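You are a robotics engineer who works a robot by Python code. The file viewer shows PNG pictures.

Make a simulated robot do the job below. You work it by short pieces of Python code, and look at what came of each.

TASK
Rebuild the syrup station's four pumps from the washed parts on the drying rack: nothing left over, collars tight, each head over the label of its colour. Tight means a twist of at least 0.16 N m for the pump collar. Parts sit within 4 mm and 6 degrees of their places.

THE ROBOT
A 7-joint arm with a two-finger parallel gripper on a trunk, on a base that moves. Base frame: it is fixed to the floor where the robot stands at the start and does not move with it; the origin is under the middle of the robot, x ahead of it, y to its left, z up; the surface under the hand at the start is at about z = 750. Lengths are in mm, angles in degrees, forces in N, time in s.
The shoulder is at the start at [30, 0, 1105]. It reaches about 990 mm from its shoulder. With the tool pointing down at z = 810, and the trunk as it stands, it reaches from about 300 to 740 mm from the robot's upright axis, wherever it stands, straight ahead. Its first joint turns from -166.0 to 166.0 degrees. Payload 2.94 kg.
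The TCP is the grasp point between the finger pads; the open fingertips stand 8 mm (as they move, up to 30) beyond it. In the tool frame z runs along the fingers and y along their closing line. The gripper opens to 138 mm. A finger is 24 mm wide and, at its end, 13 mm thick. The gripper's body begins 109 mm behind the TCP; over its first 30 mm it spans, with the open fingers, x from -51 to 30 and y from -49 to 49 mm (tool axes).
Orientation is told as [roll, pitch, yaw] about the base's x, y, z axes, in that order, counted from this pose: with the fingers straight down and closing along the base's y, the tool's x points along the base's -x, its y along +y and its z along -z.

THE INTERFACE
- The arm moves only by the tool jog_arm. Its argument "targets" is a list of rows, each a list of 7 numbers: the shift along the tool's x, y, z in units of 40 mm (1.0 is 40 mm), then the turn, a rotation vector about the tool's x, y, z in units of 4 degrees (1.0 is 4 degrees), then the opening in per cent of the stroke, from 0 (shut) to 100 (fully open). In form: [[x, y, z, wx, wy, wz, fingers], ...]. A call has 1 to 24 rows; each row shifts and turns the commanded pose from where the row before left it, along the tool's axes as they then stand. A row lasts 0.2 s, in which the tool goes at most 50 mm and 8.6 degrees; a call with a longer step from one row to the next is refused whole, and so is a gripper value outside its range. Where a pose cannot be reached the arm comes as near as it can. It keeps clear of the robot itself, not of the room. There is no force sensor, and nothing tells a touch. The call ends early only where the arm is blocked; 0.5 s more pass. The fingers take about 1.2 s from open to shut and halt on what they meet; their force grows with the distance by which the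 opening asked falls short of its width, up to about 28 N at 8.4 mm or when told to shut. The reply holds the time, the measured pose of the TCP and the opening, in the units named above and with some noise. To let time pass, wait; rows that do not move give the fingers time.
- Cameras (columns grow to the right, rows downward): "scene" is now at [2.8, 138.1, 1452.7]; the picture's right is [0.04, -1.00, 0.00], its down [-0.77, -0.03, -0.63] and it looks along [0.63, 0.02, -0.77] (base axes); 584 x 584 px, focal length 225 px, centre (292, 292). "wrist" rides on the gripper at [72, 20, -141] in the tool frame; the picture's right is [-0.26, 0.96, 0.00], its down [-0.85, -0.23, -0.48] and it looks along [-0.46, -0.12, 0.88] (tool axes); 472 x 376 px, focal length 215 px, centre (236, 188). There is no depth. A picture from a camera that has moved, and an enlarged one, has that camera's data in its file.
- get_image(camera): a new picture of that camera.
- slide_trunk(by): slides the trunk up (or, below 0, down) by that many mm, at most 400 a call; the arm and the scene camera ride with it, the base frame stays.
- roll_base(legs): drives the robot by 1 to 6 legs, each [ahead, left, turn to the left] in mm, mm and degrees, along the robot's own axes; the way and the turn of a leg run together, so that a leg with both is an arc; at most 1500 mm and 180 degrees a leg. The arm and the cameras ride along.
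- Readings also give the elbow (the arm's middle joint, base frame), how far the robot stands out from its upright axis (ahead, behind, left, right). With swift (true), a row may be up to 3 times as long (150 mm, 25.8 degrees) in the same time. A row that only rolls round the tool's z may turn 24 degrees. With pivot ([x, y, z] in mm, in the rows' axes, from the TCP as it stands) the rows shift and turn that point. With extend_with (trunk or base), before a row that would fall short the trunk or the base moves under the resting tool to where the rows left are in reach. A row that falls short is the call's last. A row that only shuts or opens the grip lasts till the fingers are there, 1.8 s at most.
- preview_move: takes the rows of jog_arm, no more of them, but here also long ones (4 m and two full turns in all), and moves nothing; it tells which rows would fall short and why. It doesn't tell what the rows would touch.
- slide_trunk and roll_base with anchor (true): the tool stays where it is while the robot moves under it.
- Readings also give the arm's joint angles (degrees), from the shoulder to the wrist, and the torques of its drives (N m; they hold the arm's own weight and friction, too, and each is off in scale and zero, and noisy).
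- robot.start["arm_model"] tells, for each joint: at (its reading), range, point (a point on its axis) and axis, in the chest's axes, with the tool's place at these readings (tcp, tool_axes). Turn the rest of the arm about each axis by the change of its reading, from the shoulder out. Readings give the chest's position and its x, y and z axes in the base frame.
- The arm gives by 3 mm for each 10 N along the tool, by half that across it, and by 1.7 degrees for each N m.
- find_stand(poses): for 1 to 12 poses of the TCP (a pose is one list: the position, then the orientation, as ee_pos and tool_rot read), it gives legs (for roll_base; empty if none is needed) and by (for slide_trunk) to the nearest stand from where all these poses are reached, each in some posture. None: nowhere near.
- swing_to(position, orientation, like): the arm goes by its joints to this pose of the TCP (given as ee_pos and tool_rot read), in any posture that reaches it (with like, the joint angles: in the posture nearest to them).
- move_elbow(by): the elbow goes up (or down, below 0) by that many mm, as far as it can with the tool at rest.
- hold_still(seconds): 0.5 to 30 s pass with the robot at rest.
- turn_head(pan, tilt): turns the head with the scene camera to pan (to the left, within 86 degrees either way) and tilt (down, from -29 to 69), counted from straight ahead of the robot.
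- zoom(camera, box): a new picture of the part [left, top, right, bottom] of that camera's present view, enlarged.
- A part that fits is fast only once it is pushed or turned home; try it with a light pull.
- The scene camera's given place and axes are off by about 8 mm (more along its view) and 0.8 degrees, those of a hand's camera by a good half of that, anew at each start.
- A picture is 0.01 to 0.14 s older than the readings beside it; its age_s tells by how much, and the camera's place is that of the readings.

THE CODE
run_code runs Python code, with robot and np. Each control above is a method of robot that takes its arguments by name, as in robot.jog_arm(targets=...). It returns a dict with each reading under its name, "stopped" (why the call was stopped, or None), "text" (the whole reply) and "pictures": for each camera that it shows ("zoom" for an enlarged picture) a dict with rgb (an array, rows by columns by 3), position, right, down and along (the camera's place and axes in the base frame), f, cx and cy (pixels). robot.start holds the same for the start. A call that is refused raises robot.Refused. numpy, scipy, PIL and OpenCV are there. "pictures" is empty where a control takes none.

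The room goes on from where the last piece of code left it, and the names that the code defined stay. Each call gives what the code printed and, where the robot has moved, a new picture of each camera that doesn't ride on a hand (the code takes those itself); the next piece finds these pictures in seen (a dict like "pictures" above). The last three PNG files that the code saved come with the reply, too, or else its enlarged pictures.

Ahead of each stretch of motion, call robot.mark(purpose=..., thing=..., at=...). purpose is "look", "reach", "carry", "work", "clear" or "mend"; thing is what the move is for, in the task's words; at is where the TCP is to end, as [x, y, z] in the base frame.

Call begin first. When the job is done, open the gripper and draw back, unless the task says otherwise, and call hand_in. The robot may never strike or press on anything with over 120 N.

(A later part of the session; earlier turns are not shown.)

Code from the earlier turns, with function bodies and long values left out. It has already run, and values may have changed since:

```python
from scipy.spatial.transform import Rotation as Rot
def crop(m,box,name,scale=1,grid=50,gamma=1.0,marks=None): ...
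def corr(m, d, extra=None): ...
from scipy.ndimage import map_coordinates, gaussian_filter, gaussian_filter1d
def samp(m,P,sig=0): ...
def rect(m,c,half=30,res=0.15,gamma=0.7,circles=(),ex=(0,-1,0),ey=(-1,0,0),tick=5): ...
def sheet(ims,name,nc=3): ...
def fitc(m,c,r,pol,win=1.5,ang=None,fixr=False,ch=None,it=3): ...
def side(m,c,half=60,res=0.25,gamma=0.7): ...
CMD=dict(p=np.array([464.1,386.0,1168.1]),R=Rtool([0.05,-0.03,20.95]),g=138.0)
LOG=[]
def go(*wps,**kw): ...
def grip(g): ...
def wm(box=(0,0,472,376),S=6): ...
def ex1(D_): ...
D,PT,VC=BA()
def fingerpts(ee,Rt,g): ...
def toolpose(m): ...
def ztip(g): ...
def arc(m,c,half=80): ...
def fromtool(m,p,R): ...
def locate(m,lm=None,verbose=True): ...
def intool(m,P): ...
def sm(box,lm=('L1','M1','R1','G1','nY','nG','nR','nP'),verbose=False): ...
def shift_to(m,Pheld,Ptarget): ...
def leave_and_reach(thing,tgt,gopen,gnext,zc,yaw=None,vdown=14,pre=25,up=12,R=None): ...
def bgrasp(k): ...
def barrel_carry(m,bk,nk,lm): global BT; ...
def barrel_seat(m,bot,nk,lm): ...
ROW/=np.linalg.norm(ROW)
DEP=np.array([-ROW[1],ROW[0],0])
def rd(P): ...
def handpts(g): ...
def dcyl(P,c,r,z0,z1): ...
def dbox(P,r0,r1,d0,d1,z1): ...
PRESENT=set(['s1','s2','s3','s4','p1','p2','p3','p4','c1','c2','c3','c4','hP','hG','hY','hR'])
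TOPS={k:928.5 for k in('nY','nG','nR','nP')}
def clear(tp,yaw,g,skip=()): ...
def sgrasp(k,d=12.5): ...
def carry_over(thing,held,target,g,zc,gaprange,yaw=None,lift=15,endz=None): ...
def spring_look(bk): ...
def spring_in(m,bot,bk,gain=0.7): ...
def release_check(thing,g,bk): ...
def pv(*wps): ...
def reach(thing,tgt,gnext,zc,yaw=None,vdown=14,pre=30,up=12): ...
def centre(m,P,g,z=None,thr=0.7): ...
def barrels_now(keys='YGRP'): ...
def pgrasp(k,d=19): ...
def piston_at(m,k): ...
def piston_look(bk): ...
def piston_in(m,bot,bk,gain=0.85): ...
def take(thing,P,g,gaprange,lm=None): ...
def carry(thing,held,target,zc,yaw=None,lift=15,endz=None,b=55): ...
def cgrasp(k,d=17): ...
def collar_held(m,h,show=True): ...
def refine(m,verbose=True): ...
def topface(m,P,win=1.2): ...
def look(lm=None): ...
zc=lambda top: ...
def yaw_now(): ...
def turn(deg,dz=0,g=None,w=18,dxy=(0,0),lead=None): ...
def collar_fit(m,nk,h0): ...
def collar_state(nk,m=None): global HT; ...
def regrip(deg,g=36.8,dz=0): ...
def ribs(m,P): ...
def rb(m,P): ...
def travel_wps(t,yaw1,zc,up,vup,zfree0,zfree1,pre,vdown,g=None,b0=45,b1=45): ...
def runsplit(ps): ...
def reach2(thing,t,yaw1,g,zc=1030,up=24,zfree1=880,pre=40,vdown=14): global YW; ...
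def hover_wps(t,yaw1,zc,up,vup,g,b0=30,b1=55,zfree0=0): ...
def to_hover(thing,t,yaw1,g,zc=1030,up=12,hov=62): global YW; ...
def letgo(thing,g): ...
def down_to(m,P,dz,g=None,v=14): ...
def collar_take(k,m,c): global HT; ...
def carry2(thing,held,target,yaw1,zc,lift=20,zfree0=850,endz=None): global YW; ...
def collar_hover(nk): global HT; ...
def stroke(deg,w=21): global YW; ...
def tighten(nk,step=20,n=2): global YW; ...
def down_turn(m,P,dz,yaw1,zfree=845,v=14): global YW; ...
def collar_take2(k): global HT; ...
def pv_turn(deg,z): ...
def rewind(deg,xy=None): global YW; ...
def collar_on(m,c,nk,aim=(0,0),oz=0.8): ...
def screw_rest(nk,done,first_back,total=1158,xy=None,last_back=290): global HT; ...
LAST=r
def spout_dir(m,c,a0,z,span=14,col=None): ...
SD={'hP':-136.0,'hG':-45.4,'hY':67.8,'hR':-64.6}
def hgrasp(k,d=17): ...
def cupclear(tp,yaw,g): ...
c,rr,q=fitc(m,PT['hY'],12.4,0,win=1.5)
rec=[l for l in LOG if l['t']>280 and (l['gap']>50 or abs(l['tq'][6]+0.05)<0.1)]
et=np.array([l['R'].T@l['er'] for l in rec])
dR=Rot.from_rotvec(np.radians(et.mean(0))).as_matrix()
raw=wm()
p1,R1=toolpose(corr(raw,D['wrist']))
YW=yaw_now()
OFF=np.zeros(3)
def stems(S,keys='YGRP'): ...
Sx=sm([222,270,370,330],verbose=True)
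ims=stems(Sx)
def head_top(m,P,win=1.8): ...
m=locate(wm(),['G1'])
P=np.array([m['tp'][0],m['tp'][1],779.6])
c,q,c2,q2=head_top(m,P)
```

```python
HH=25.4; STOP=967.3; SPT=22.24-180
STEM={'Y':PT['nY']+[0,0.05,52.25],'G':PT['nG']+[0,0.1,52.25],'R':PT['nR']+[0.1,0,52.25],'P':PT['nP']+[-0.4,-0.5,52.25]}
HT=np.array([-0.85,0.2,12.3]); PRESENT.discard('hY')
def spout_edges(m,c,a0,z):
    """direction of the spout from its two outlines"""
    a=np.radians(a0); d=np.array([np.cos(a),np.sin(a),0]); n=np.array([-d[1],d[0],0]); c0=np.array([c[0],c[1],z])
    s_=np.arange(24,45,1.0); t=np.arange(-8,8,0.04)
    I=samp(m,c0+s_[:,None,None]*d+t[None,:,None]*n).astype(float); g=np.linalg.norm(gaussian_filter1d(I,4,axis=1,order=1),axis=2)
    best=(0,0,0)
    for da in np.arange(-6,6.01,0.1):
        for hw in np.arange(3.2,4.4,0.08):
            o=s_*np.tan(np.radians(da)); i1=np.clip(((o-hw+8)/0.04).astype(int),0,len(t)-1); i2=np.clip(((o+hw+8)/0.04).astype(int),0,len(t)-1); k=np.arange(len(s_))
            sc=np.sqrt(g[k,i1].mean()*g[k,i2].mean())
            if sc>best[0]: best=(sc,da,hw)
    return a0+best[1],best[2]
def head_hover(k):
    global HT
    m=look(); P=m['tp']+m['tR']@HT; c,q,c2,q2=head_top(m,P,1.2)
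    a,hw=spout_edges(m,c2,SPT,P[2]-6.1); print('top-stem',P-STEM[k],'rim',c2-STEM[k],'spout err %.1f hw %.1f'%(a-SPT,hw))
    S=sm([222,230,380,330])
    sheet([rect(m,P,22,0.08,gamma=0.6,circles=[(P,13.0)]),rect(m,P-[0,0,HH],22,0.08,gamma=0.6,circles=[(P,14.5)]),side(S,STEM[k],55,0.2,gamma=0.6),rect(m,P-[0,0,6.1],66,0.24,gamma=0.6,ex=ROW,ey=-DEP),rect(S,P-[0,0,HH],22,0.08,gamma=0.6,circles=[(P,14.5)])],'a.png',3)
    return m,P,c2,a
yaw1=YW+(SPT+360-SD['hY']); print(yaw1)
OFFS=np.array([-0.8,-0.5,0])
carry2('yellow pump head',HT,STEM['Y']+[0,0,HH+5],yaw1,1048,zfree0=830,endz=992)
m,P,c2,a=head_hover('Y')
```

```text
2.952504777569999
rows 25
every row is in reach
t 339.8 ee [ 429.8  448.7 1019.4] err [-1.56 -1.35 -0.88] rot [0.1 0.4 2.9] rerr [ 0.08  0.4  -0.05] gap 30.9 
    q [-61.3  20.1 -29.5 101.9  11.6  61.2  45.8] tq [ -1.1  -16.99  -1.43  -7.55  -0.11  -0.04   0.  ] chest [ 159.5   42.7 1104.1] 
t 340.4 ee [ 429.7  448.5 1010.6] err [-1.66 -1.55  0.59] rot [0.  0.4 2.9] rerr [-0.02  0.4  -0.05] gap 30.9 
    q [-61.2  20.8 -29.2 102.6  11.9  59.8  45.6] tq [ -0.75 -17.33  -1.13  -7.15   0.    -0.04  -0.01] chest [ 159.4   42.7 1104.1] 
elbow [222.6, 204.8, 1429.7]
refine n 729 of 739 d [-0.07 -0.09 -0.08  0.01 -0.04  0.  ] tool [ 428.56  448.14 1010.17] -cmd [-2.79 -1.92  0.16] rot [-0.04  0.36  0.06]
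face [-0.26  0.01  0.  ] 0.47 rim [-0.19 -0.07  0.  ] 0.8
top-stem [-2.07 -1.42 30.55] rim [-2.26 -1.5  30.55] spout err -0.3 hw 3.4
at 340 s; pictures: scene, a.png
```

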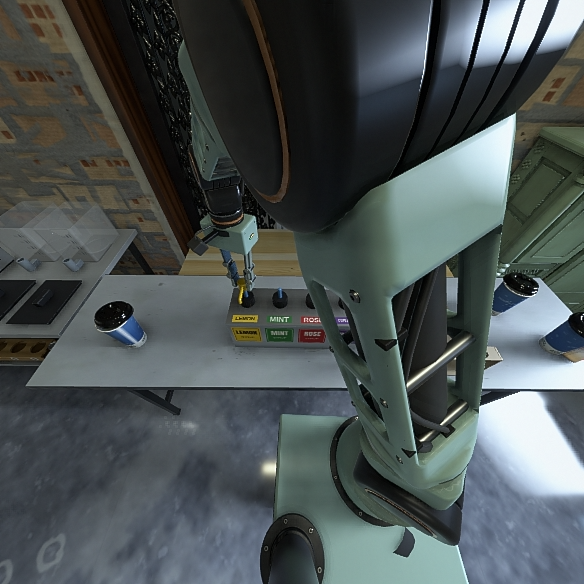

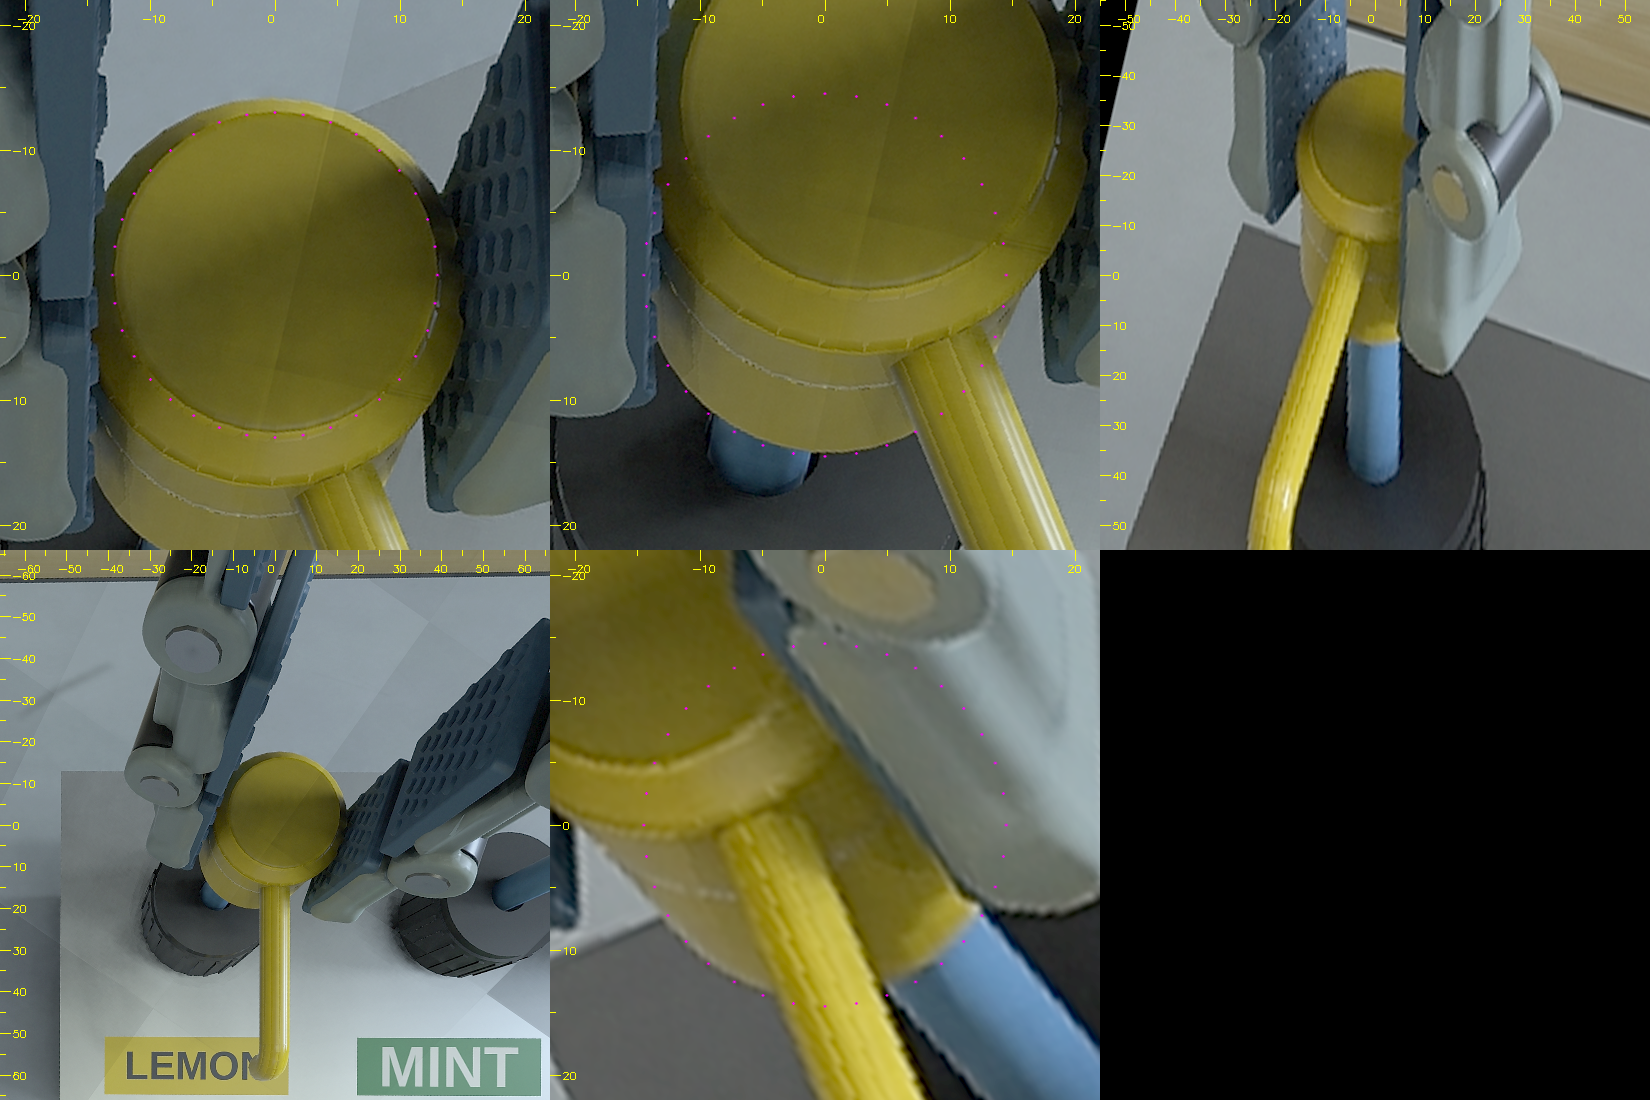

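```python
def head_state(k,extra=''):
    m=look(); P=m['tp']+m['tR']@HT
    c2,r2,q2=fitc(m,P-[0,0,2.2],15.7,0,win=2.0,ang=arc(m,P,80)+180,fixr=True); e=intool(m,c2+[0,0,2.2])-HT
    print('  top',P-STEM[k],'z %.1f'%P[2],'lag %.1f'%(m['tp'][2]-CMD['p'][2]),'rim seen',e,round(q2,2))
    S=sm([222,230,380,330])
    return m,P,[rect(m,P,25,0.125,gamma=0.6,circles=[(P,13.0)]),side(S,STEM[k]-[0,0,10],50,0.25,gamma=0.6)]
t=CMD['p']+0.85*np.r_[(STEM['Y']-P)[:2],0]; zt=lambda top: top+HT[2]-0.2
robot.mark(purpose='work',thing='yellow pump head',at=[t[0],t[1],zt(972)])
go(dict(p=t+[0,0,-1.5],b=0.7,v=3),dict(p=[t[0],t[1],zt(988)],v=4),dict(p=[t[0],t[1],zt(979)],v=5))
m,P,i0=head_state('Y'); sheet(i0,'a.png')
```

```text
t 342.0 ee [430.7 449.9 994.3] err [-2.42 -1.36  3.2 ] rot [0.1 0.  2.8] rerr [ 0.1   0.01 -0.15] gap 30.9 
    q [-60.7  22.3 -28.7 103.2  12.5  57.6  45.1] tq [ -0.44 -11.39  -1.29  -4.38  -0.1   -0.13  -0.01] chest [ 159.2   41.1 1104.1] 
refine n 736 of 743 d [-0.19 -0.13  0.06  0.04 -0.12  0.  ] tool [430.63 450.3  995.37] -cmd [-2.49 -0.96  4.27] rot [ 0.06 -0.03  0.09]
  top [ 0.08  0.76 15.76] z 983.1 lag 4.3 rim seen [0.71 1.16 0.  ] 0.47
at 342 s; pictures: scene, a.png
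```

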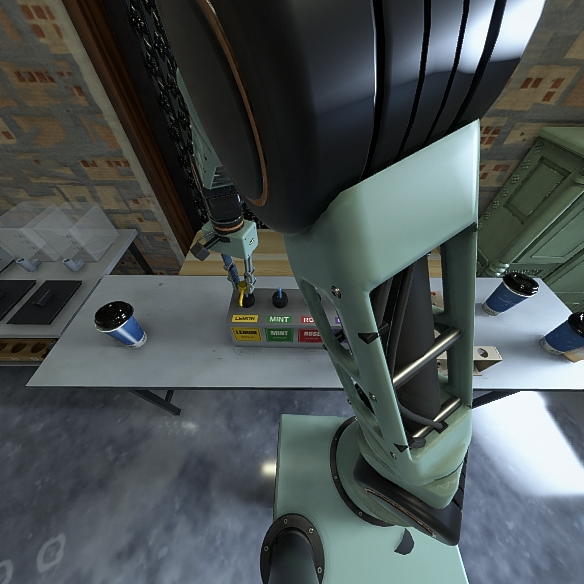

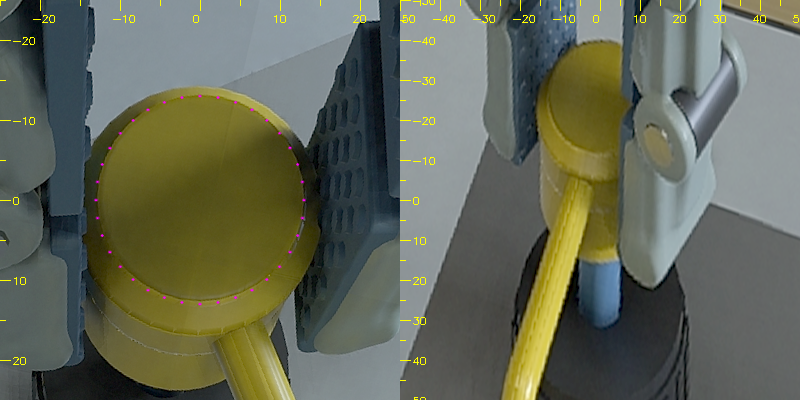

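```python
go(dict(p=CMD['p']+[0,0,-3],v=2))
m,P,i1=head_state('Y'); sheet(i0+i1,'a.png',4)
```

```text
t 342.6 ee [430.9 452.2 991.5] err [-2.22  0.94  3.4 ] rot [0.  0.  2.8] rerr [ 0.    0.   -0.15] gap 30.9 
    q [-60.7  22.5 -28.6 103.5  12.6  57.1  45.1] tq [  0.1  -12.56  -0.93  -5.06   0.     0.07  -0.09] chest [ 159.3   41.3 1104. ] 
refine n 744 of 748 d [-0.19 -0.14  0.06  0.05 -0.13  0.  ] tool [430.3  450.26 991.91] -cmd [-2.82 -1.    3.81] rot [-0.02 -0.11  0.07]
  top [-0.23  0.71 12.3 ] z 979.6 lag 3.8 rim seen [ 0.69  1.15 -0.  ] 0.42
at 343 s; pictures: scene, a.png
```

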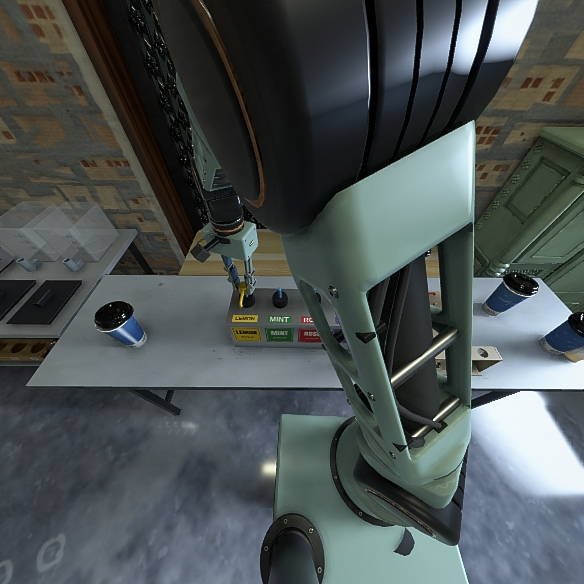

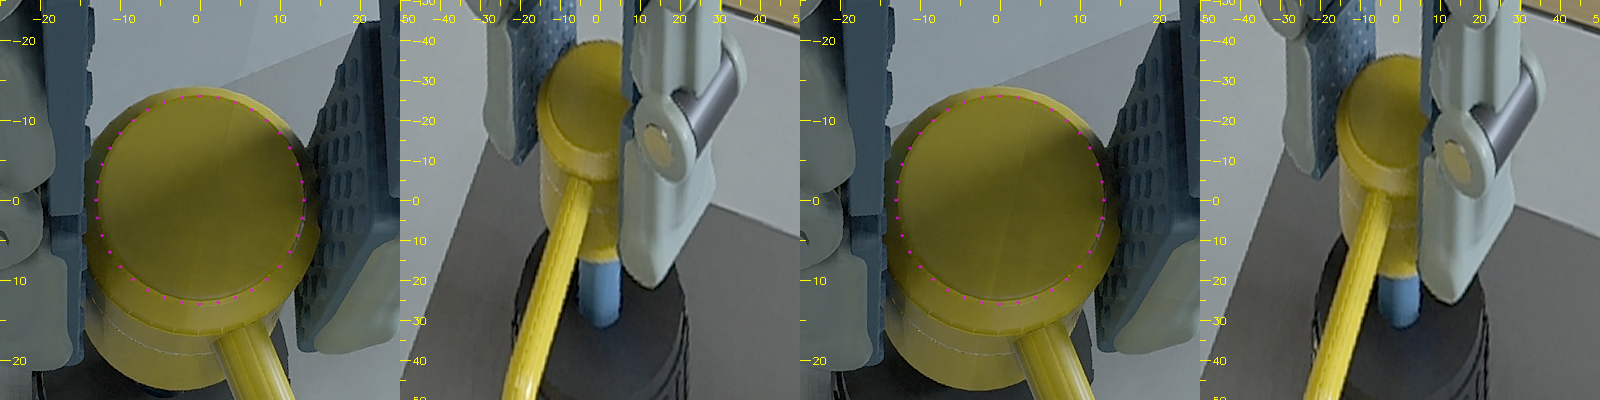

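```python
go(dict(p=CMD['p']+[0,0,-3],v=2))
m,P,i2=head_state('Y'); sheet(i1+i2,'a.png',4)
```

```text
t 343.4 ee [430.9 449.7 990.3] err [-2.22 -1.56  5.2 ] rot [ 0.1 -0.1  2.8] rerr [ 0.1  -0.09 -0.15] gap 30.9 
    q [-60.6  22.5 -28.6 103.8  12.6  56.8  45. ] tq [-0.13 -9.81 -0.83 -3.42 -0.02  0.07 -0.12] chest [ 159.1   41.  1104.1] 
refine n 748 of 752 d [-0.23 -0.15  0.06  0.05 -0.15  0.  ] tool [430.35 449.51 991.16] -cmd [-2.77 -1.75  6.06] rot [ 0.09 -0.16  0.08]
  top [-0.18 -0.02 11.55] z 978.9 lag 6.1 rim seen [ 0.71  1.13 -0.  ] 0.44
at 343 s; pictures: scene, a.png
```

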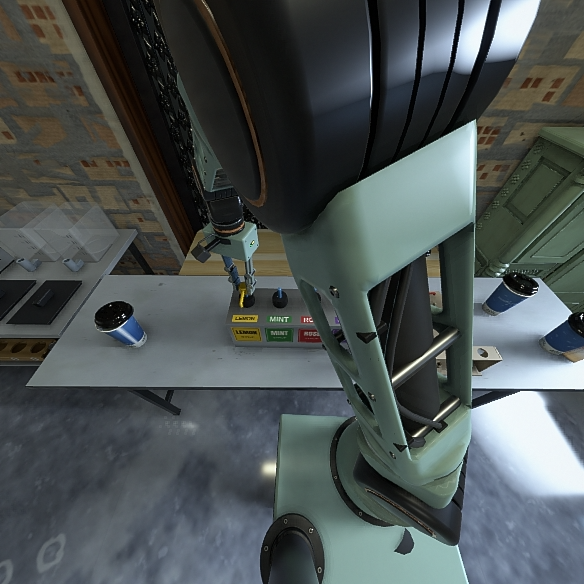

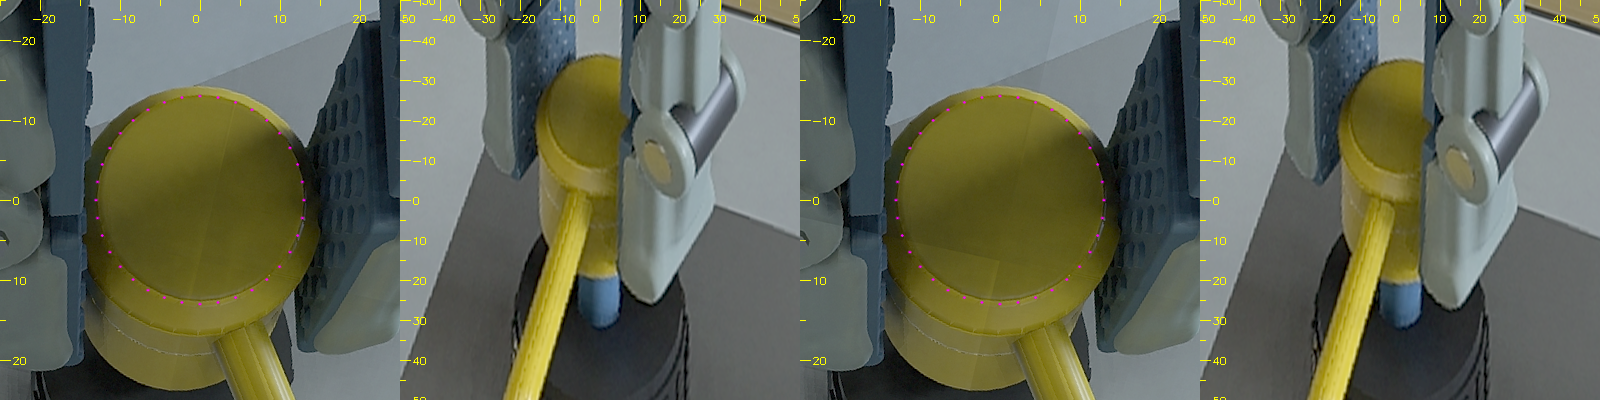

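```python
go(dict(p=[CMD['p'][0],CMD['p'][1],994.6],v=5))
m,P,i3=head_state('Y'); sheet(i2+i3,'a.png',4)
```

```text
t 344.3 ee [432.  450.8 993.8] err [-1.12 -0.46 -0.8 ] rot [-0.1  0.1  2.9] rerr [-0.1   0.09 -0.05] gap 30.9 
    q [-60.6  22.3 -28.6 103.4  12.3  57.7  45.3] tq [ -0.77 -17.27  -1.52  -7.39  -0.13   0.15  -0.03] chest [ 160.    41.5 1103.4] 
refine n 745 of 749 d [-0.17 -0.13 -0.11  0.02 -0.12  0.  ] tool [430.55 449.56 994.03] -cmd [-2.56 -1.7  -0.57] rot [-0.21 -0.    0.08]
  top [-0.   -0.03 14.42] z 981.7 lag -0.6 rim seen [ 0.75  1.04 -0.  ] 0.43
at 344 s; pictures: scene, a.png
```

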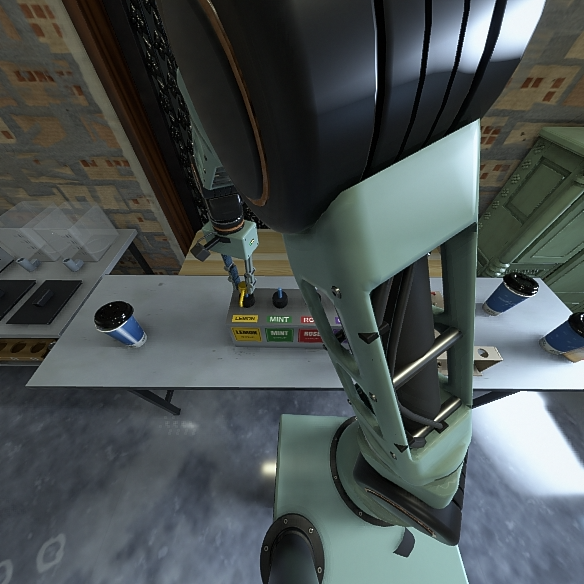

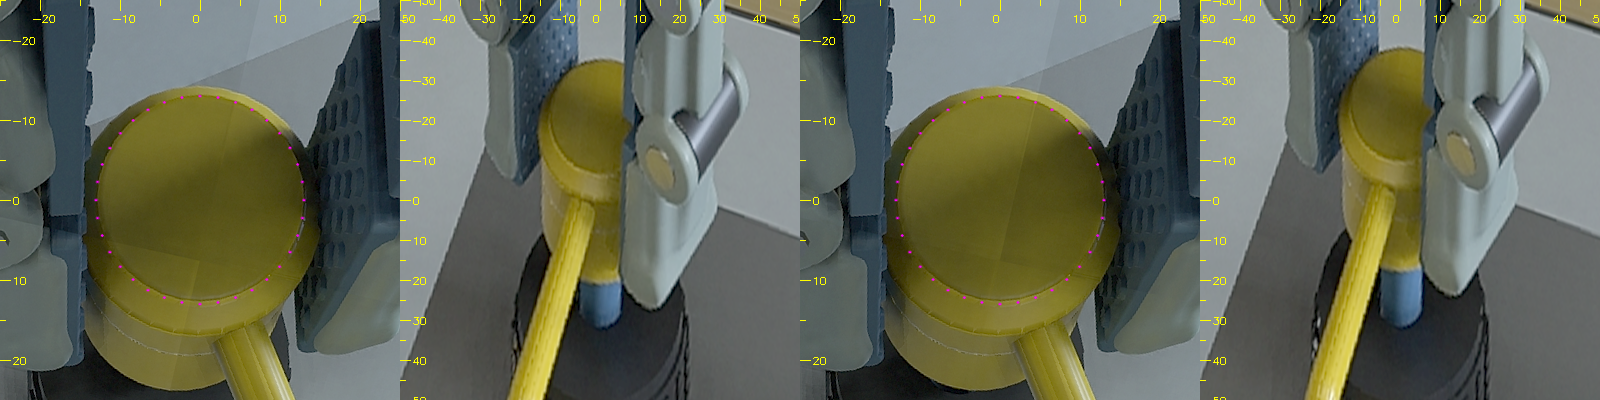

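```python
ims=[]
for top,v in ((996.0,7),(998.5,2),(1000.5,2)):
    go(dict(p=[CMD['p'][0],CMD['p'][1],top+HT[2]],v=v))
    m,P,i3=head_state('Y'); ims+=i3
    if m['tp'][2]-CMD['p'][2]<-1.5 or LAST['joint torques'][1]<-18.9: break
sheet(ims,'a.png',4)
```

```text
t 345.2 ee [ 432.3  449.9 1006.2] err [-0.82 -1.36 -2.1 ] rot [-0.1  0.1  2.9] rerr [-0.1   0.09 -0.05] gap 30.9 
    q [-60.8  21.3 -28.7 102.4  11.6  59.6  45.8] tq [ -0.42 -17.64  -1.67  -8.15  -0.14   0.    -0.06] chest [ 160.1   41.7 1103.4] 
refine n 736 of 741 d [-0.08 -0.08 -0.22 -0.02 -0.06  0.  ] tool [ 430.21  449.66 1007.14] -cmd [-2.9  -1.6  -1.16] rot [-0.27  0.06  0.1 ]
  top [-0.36  0.05 27.52] z 994.8 lag -1.2 rim seen [ 0.79  1.   -0.  ] 0.41
t 345.8 ee [ 432.1  449.8 1006.6] err [-1.02 -1.46 -4.2 ] rot [-0.2  0.2  2.9] rerr [-0.21  0.19 -0.05] gap 30.9 
    q [-60.9  21.2 -28.7 102.4  11.6  59.6  45.9] tq [ -0.47 -21.24  -1.91 -10.31  -0.25   0.07   0.01] chest [ 160.2   41.8 1103.4] 
refine n 733 of 741 d [-0.11 -0.09 -0.27 -0.02 -0.08  0.  ] tool [ 429.99  449.6  1007.46] -cmd [-3.13 -1.66 -3.34] rot [-0.29  0.08  0.09]
  top [-0.58 -0.01 27.85] z 995.2 lag -3.3 rim seen [ 0.71  1.13 -0.  ] 0.43
at 346 s; pictures: scene, a.png
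```

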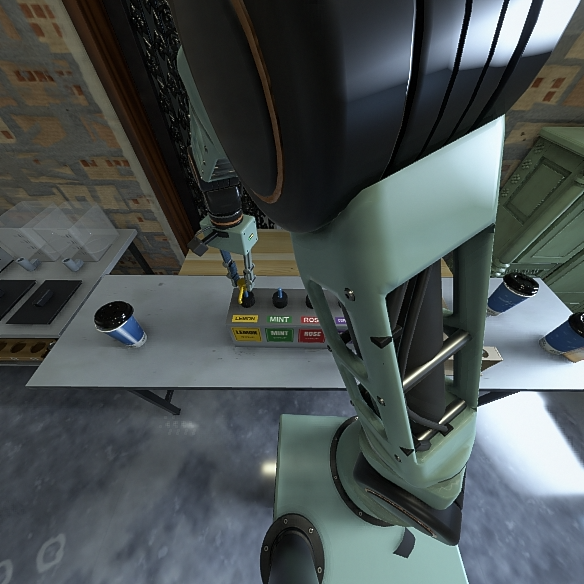

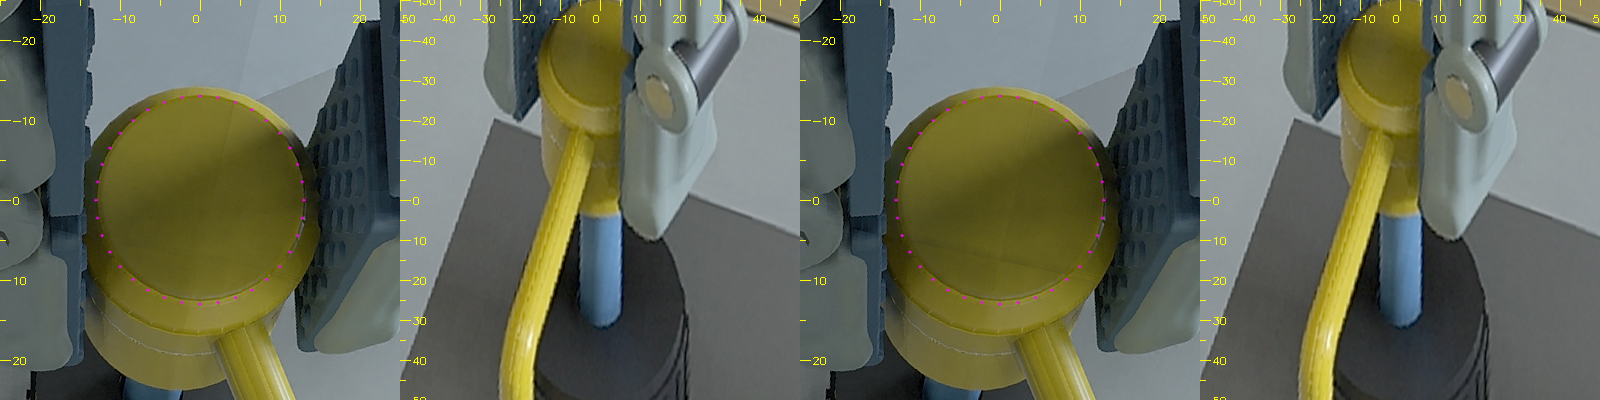

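```python
def head_down(k,name,oz=0.0):
    go(dict(p=[CMD['p'][0],CMD['p'][1],984+HT[2]-oz],v=9),dict(p=[CMD['p'][0],CMD['p'][1],979.8+HT[2]-oz],v=4))
    m,P,i=head_state(k)
    letgo(name,42)
    m=look(); P=np.r_[STEM[k][:2],980.5]; c,q,c2,q2=head_top(m,P,1.8); a,hw=spout_edges(m,c2,SPT,974.4); print('released: spout err %.1f'%(a-SPT))
    sheet(i+[rect(m,P,25,0.125,gamma=0.6,circles=[(P,13.0)]),rect(m,P-[0,0,6.1],66,0.33,gamma=0.6,ex=ROW,ey=-DEP)],'a.png',4)
    TOPS['n'+k]=982
    return m
m=head_down('Y','yellow pump head')
```

```text
t 346.8 ee [431.6 449.8 992.2] err [-1.52 -1.46  0.1 ] rot [0.  0.  2.9] rerr [ 0.    0.   -0.05] gap 30.9 
    q [-60.3  22.3 -28.1 103.7  12.3  57.1  45.3] tq [ -0.66 -15.22  -1.15  -6.79  -0.11   0.05   0.03] chest [ 160.    41.3 1103.6] 
refine n 747 of 754 d [-0.14 -0.12 -0.14  0.01 -0.11  0.  ] tool [430.23 449.22 991.76] -cmd [-2.89 -2.04 -0.34] rot [-0.08 -0.04  0.09]
  top [-0.32 -0.35 12.15] z 979.5 lag -0.3 rim seen [ 0.71  1.11 -0.  ] 0.41
t 347.4 ee [430.9 450.2 990.9] err [-2.22 -1.06 -1.2 ] rot [-0.1  0.   2.9] rerr [-0.1  -0.01 -0.05] gap 41.5 
    q [-60.4  22.4 -28.1 103.7  12.3  57.   45.3] tq [ -0.49 -17.11  -1.44  -7.45  -0.03   0.05  -0.04] chest [ 160.    41.4 1103.4] 
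refine n 751 of 760 d [-0.11 -0.11 -0.17 -0.   -0.09  0.  ] tool [430.12 449.29 990.62] -cmd [-3.   -1.97 -1.48] rot [-0.19 -0.06  0.08]
face [-1.45  0.03  0.  ] 0.6 rim [-1.43 -0.09  0.  ] 0.99
released: spout err -0.3
at 347 s; pictures: scene, a.png
```

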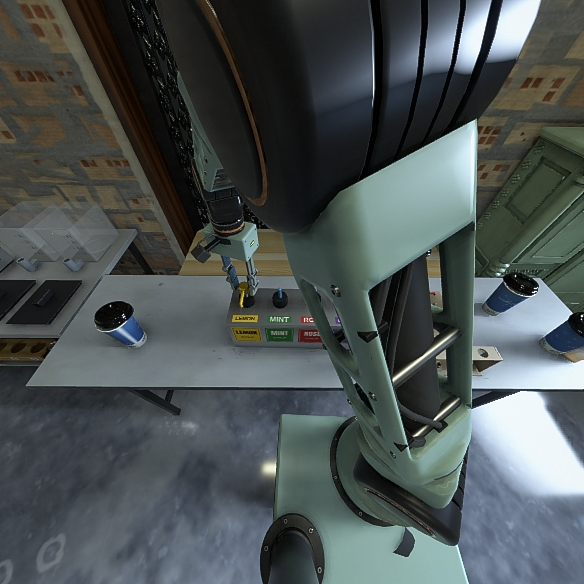

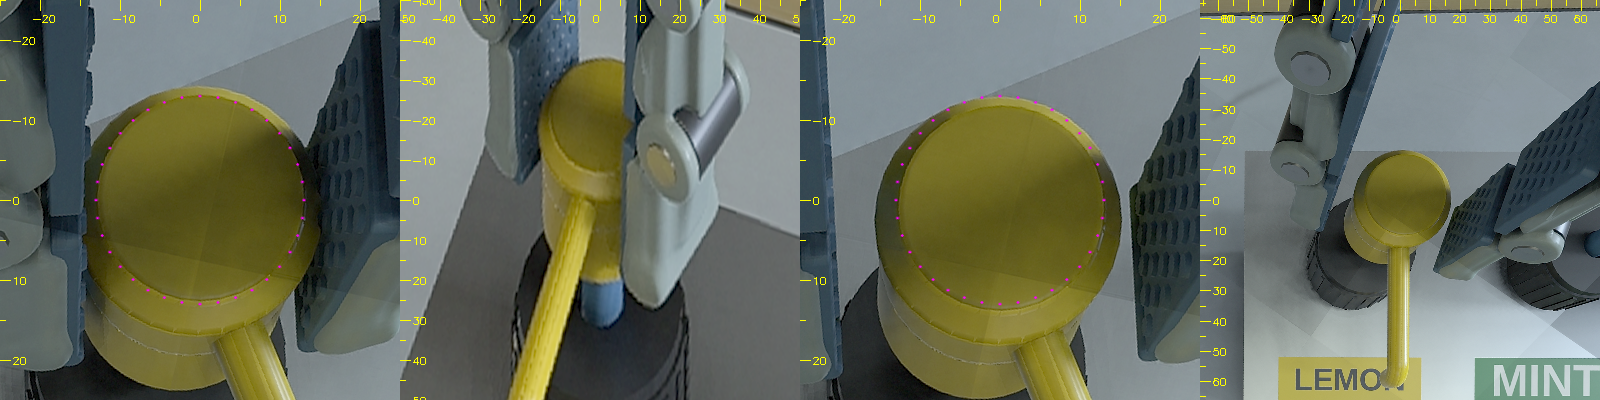

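```python
OFF=np.array([-0.5,-0.7,-0.8])
def head_reach(k,name,al,zc=1048,hov=75):
    y=SD[k]+180+al
    to_hover(name,hgrasp(k)-OFF,y,41,zc=zc,up=26,hov=hov)
    m=locate(wm(),['G1']); c,q,c2,q2=head_top(m,PT[k],2.5); c,q,c2,q2=head_top(m,c2,1.2); print(c2-PT[k],spout_edges(m,c2,SD[k],773.5))
    sheet([rect(m,c2,22,0.1,circles=[(c2,13)]),rect(m,c2-[0,0,6.1],66,0.3)],'a.png')
    return m,c2
m,c=head_reach('hG','green pump head',-15)
```

```text
rows 20
every row is in reach
t 351.8 ee [661.7 -19.2 868.1] err [-0.92 -2.02  0.1 ] rot [  0.3  -0.2 119.7] rerr [0.03 0.36 0.1 ] gap 41.5 
    q [  10.    36.2  -24.9  106.3   21.5   42.4 -145.6] tq [ -0.38 -20.51  -2.14  -6.05  -0.15   0.1    0.  ] chest [ 160.2   41.4 1103.9] 
elbow [421.9, 83.4, 1376.8]
locate [] rms -1.00 tool [661.71 -17.97 867.36] -cmd [-0.91 -0.79 -0.64] rot [-0.03  0.22  0.2 ]
face [ 0.21 -1.3   0.  ] 0.77 rim [ 0.15 -0.78  0.  ] 1.0
face [ 0.06 -0.52  0.  ] 0.77 rim [-0. -0.  0.] 1.0
[ 0.15 -0.78  0.  ] (np.float64(-45.40000000000002), np.float64(3.4400000000000004))
at 352 s; pictures: scene, a.png
```

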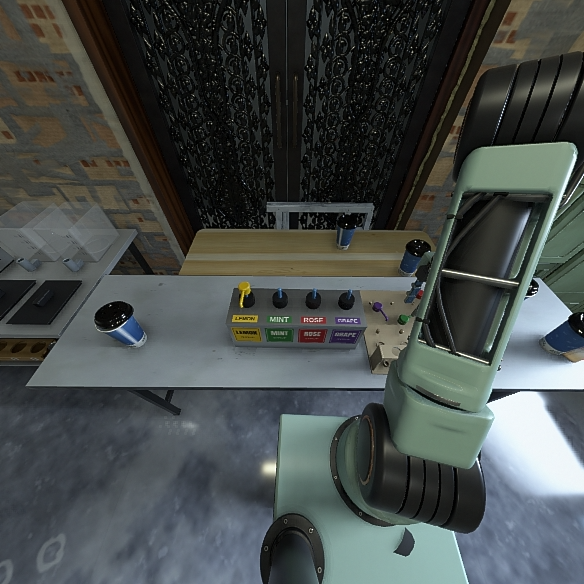

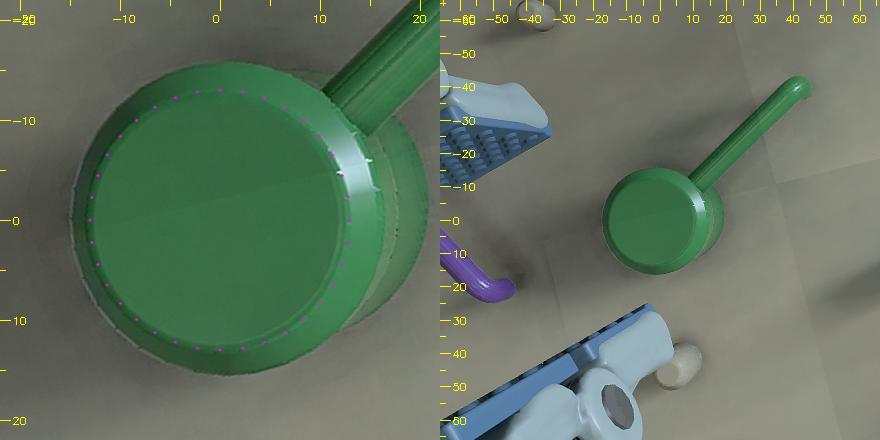

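```python
name='green pump head'
robot.mark(purpose='reach',thing=name,at=list(c+[0,0,12.6]))
down_to(m,c,12.6); r=grip(20); print(LAST['finger_gap'])
m=locate(wm(),['G1']); P=np.array([m['tp'][0],m['tp'][1],779.6]); c,q,c2,q2=head_top(m,P); HT=intool(m,c2); print('HT',HT, intool(m,c))
print(spout_edges(m,c2,SD['hG'],773.5))
sheet([rect(m,c2,22,0.1,circles=[(c2,13)]),rect(m,c2-[0,0,6.1],66,0.3)],'a.png')
```

```text
t 353.2 ee [662.8 -17.4 791.7] err [-0.39  0.47 -1.14] rot [  0.3  -0.2 119.6] rerr [0.03 0.36 0.  ] gap 41.5 
    q [  13.2   45.   -20.6  105.9   26.2   34.1 -149.2] tq [ -0.44 -21.78  -1.96  -4.4   -0.07  -0.03  -0.15] chest [ 159.8   42.1 1106.5] 
t 354.0 ee [662.6 -17.4 791.9] err [-0.59  0.47 -0.94] rot [  0.3  -0.2 119.6] rerr [0.03 0.36 0.  ] gap 31.4 
    q [  13.2   44.9  -20.6  106.    26.2   34.  -149.2] tq [ -0.48 -21.55  -2.03  -4.93  -0.09   0.05  -0.03] chest [ 159.7   42.1 1106.5] 
31.4
locate [] rms -1.00 tool [662.76 -17.96 792.08] -cmd [-0.43 -0.1  -0.77] rot [0.03 0.22 0.11]
face [ 0.53 -1.58  0.  ] 0.46 rim [ 0.54 -1.57  0.  ] 0.6
HT [ 1.66  0.27 12.48] [ 1.66  0.29 12.48]
(np.float64(-45.90000000000002), np.float64(3.4400000000000004))
at 354 s; pictures: scene, a.png
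```

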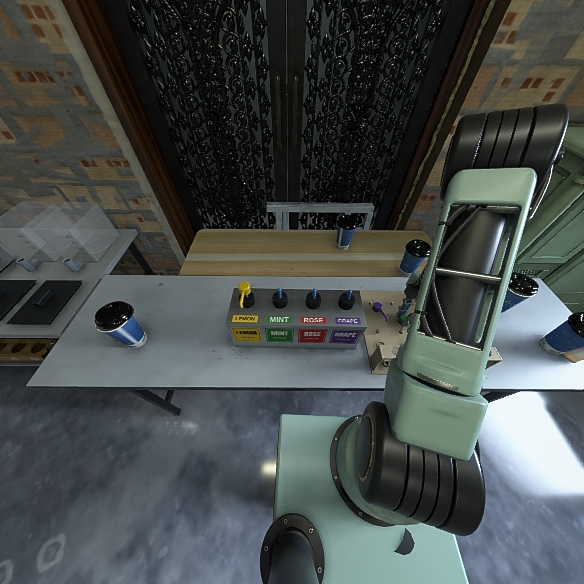

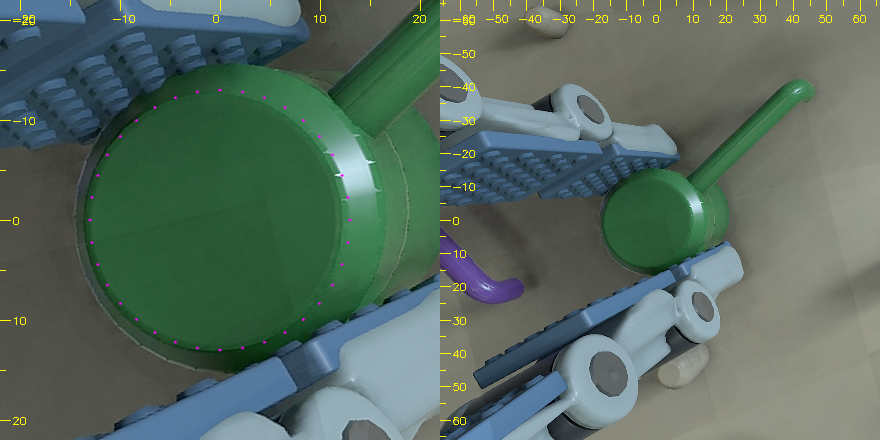

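```python
PRESENT.discard('hG'); yaw1=YW+(SPT-(-45.7)); print(yaw1)
OFFS=np.array([-1.5,-1.0,-0.3])
carry2(name,HT,STEM['G']+[0,0,HH+5],yaw1,1048,zfree0=830,endz=992)
m,P,c2,a=head_hover('G')
```

```text
7.540000000000006
rows 20
every row is in reach
t 358.5 ee [ 469.7  359.7 1010.1] err [-1.16 -2.35 -0.37] rot [0.1 0.4 7.6] rerr [0.05 0.41 0.06] gap 31.4 
    q [-57.3  14.3 -35.4 112.3  10.2  56.6  30.3] tq [ -0.78 -14.1   -1.22  -7.    -0.11   0.05  -0.02] chest [ 159.7   42.  1106.3] 
elbow [230.6, 162.3, 1445.1]
refine n 734 of 744 d [-0.13 -0.07  0.12  0.03 -0.06  0.  ] tool [ 468.86  358.89 1009.63] -cmd [-2.   -3.17 -0.84] rot [0.07 0.3  0.31]
face [0.55 0.39 0.  ] 0.56 rim [0.24 0.02 0.  ] 0.77
top-stem [-0.57 -2.16 29.87] rim [-0.32 -2.14 29.87] spout err -0.5 hw 3.3
at 358 s; pictures: scene, a.png
```

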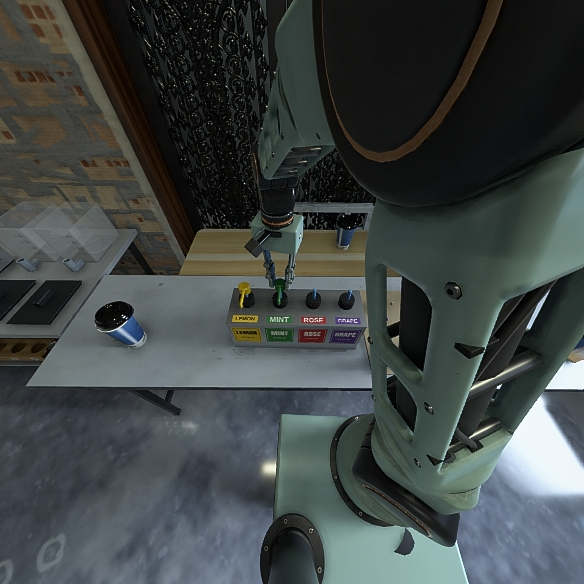

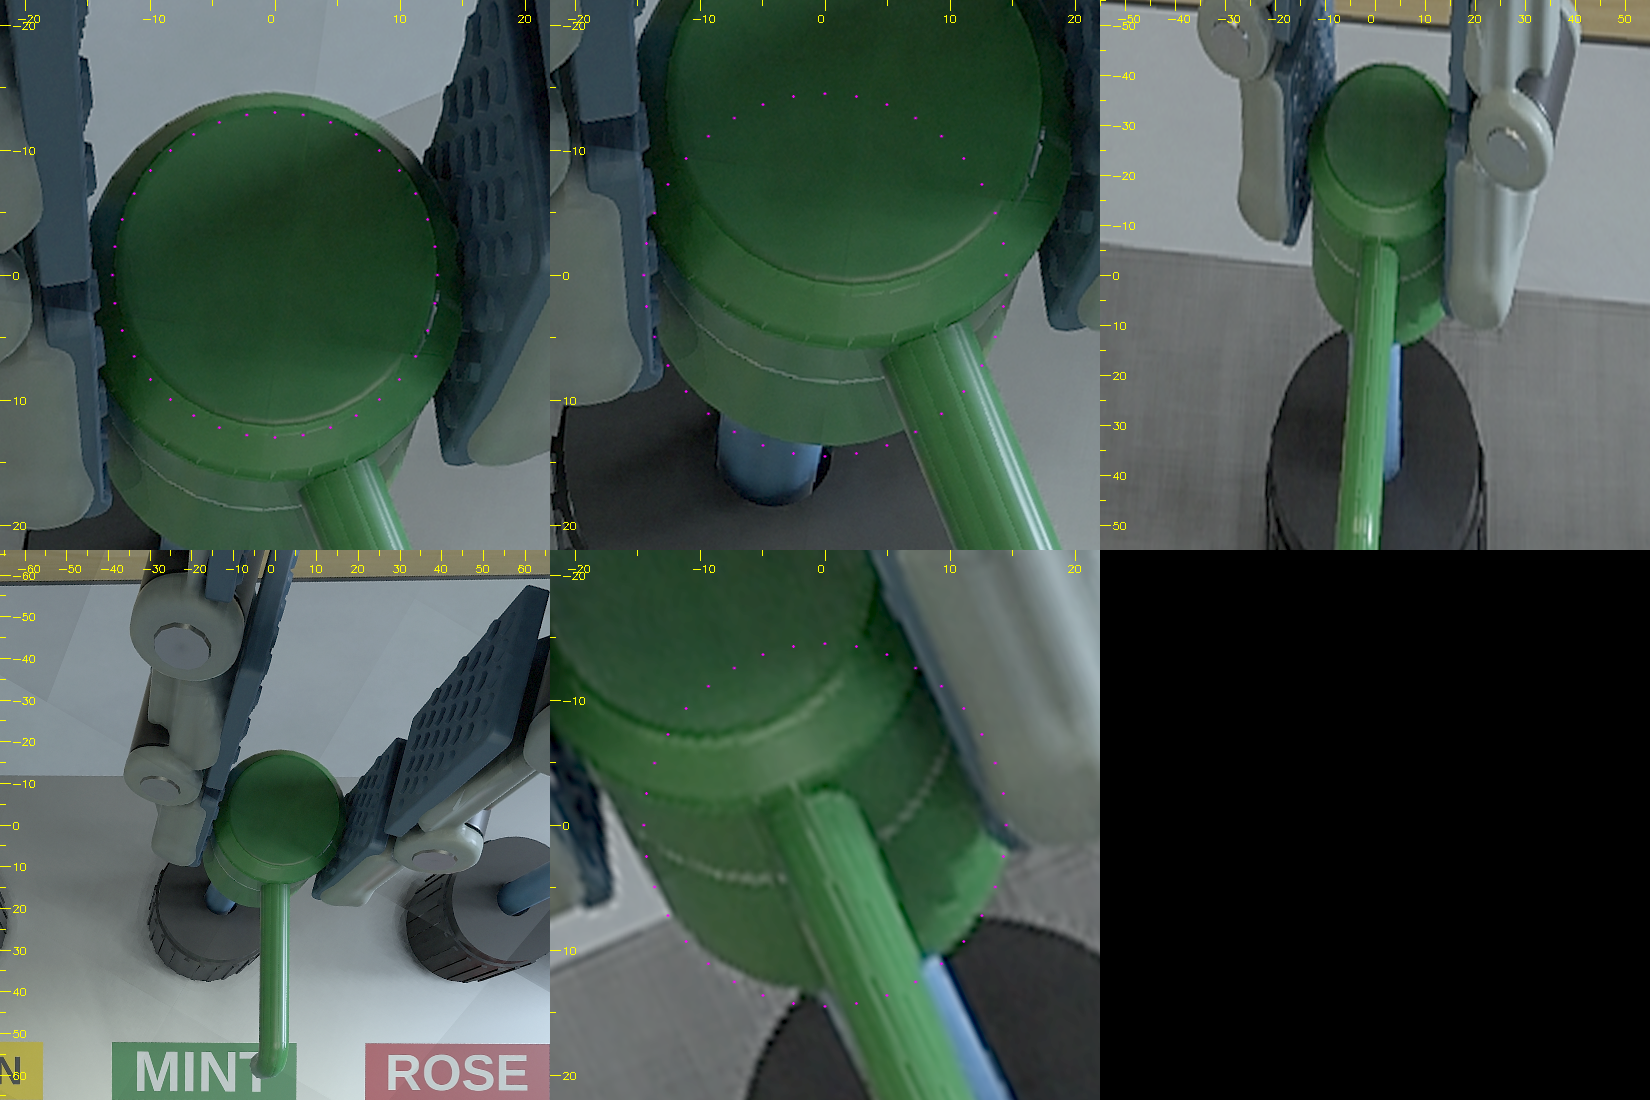

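```python
oz=-0.6
t=CMD['p']+0.85*np.r_[(STEM['G']-P)[:2],0]; zt=lambda top: top+HT[2]-oz
robot.mark(purpose='work',thing=name,at=[t[0],t[1],zt(979.5)])
go(dict(p=t+[0,0,-1.5],b=0.7,v=3),dict(p=[t[0],t[1],zt(988)],v=4),dict(p=[t[0],t[1],zt(973)],v=4))
m,P,i=head_state('G'); sheet(i,'a.png',2)
```

```text
t 360.2 ee [468.9 362.5 992. ] err [-2.44 -1.39  5.92] rot [0.1 0.  7.7] rerr [0.1  0.01 0.16] gap 31.4 
    q [-56.6  16.4 -34.5 113.2  11.7  53.8  29.4] tq [-0.29 -7.48 -0.14 -3.07  0.25 -0.28 -0.11] chest [ 160.    41.  1105.1] 
refine n 733 of 742 d [-0.11 -0.04  0.11  0.03 -0.06  0.  ] tool [468.35 362.58 991.75] -cmd [-2.99 -1.31  5.67] rot [0.19 0.14 0.32]
  top [-1.04  1.56 11.98] z 979.3 lag 5.7 rim seen [-0.27  0.   -0.  ] 0.89
at 360 s; pictures: scene, a.png
```

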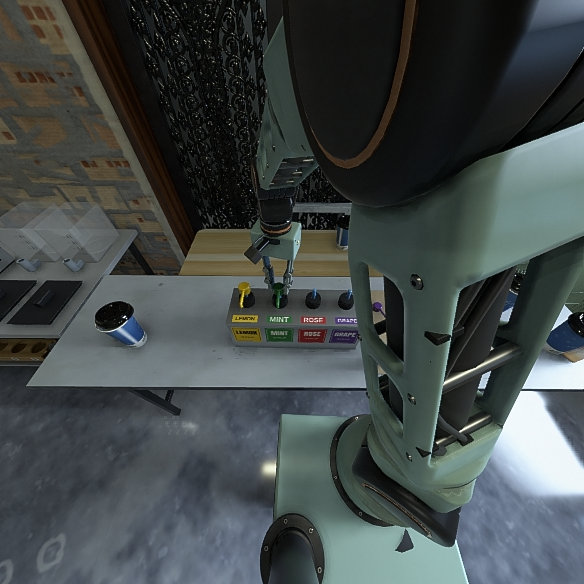

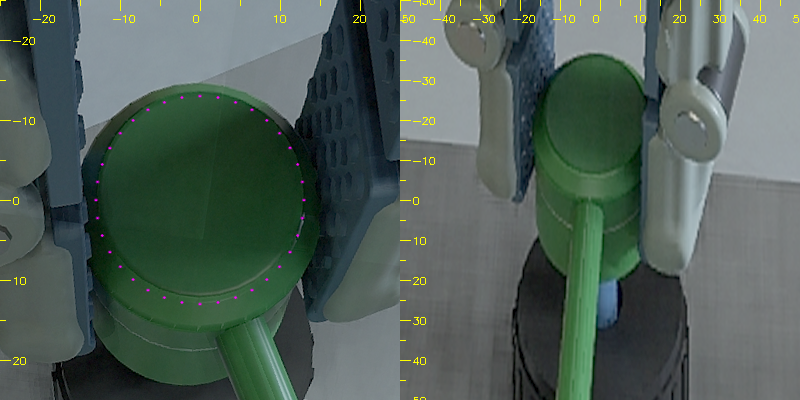

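```python
robot.mark(purpose='work',thing=name,at=[t[0],t[1],zt(996)])
go(dict(p=[t[0]+0.3,t[1]-0.8,zt(992)],v=9),dict(p=[t[0]+0.3,t[1]-0.8,zt(998)],v=4))
m,P,i=head_state('G'); sheet(i,'a.png',2)
```

```text
t 361.4 ee [ 469.7  362.8 1008. ] err [-1.94 -0.29 -3.08] rot [-0.1  0.4  7.7] rerr [-0.15  0.38  0.16] gap 31.4 
    q [-57.   14.7 -34.7 111.8  10.2  56.7  30.7] tq [ -0.24 -16.99  -1.35 -10.87   0.17  -0.17  -0.02] chest [ 160.3   43.2 1104.4] 
refine n 740 of 751 d [-0.05  0.01  0.02 -0.   -0.02  0.  ] tool [ 468.67  362.04 1008.37] -cmd [-2.97 -1.05 -2.7 ] rot [-0.14  0.36  0.33]
  top [-0.77  0.94 28.61] z 995.9 lag -2.7 rim seen [-0.22 -0.03 -0.  ] 0.85
at 361 s; pictures: scene, a.png
```

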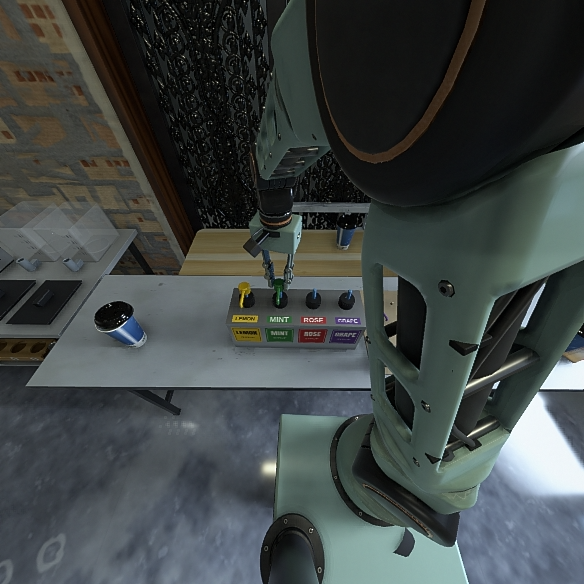

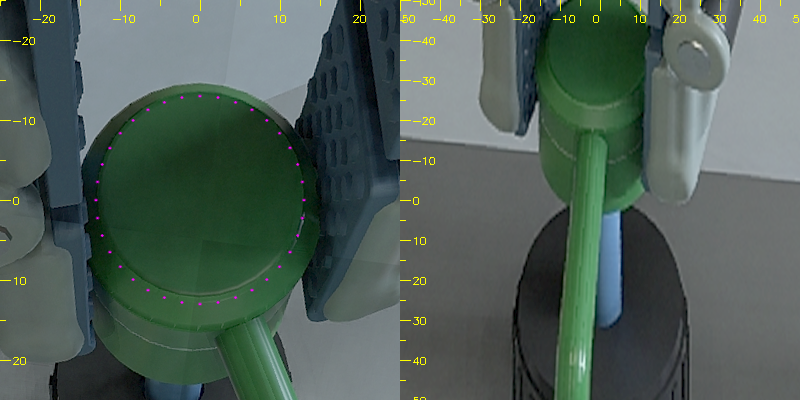

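```python
m=head_down('G',name,oz)
# plan the red head: clearances
for al in (5,10,13,16,20):
    y=SD['hR']+180+al
    tp=hgrasp('hR')
    print(al,y,clear(tp,y,41,skip=('hR',)),[cupclear(tp+[0,0,dz],y,41) for dz in (0,40,75,120,170)])
```

```text
t 362.4 ee [469.8 362.3 993.4] err [-1.84 -0.79  0.52] rot [0.1 0.3 7.8] rerr [0.06 0.31 0.26] gap 31.4 
    q [-58.6  16.5 -37.  113.   12.4  54.5  28.6] tq [ -0.08 -13.51  -0.95  -6.77  -0.02  -0.02  -0.1 ] chest [ 160.   43. 1104.] 
refine n 733 of 744 d [-0.08 -0.01  0.06  0.01 -0.04  0.  ] tool [469.05 362.15 993.31] -cmd [-2.59 -0.94  0.43] rot [0.06 0.26 0.35]
  top [-0.37  1.1  13.54] z 980.8 lag 0.4 rim seen [-0.24 -0.   -0.  ] 0.86
t 363.0 ee [469.9 362.2 993.3] err [-1.74 -0.89  0.42] rot [0.1 0.3 7.8] rerr [0.06 0.31 0.26] gap 41.2 
    q [-58.6  16.5 -37.  113.1  12.4  54.4  28.6] tq [ -0.4  -14.    -1.55  -7.14  -0.05   0.07  -0.03] chest [ 160.    42.9 1104. ] 
refine n 740 of 747 d [-0.06 -0.01  0.07  0.01 -0.03 -0.  ] tool [469.18 361.98 993.12] -cmd [-2.45 -1.11  0.25] rot [0.07 0.26 0.36]
face [-0.53 -0.3   0.  ] 0.56 rim [-0.78 -0.45  0.  ] 0.85
released: spout err -0.9
5 120.4 (15.6, 'hRspout') [26, 30, 30, 32, 46]
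10 125.4 (14.1, 'hRspout') [25, 30, 30, 32, 46]
13 128.4 (13.2, 'hRspout') [25, 29, 29, 31, 45]
16 131.4 (12.4, 'hRspout') [23, 28, 28, 30, 45]
20 135.4 (11.2, 'hRspout') [22, 28, 28, 30, 44]
at 363 s; pictures: scene, a.png
```

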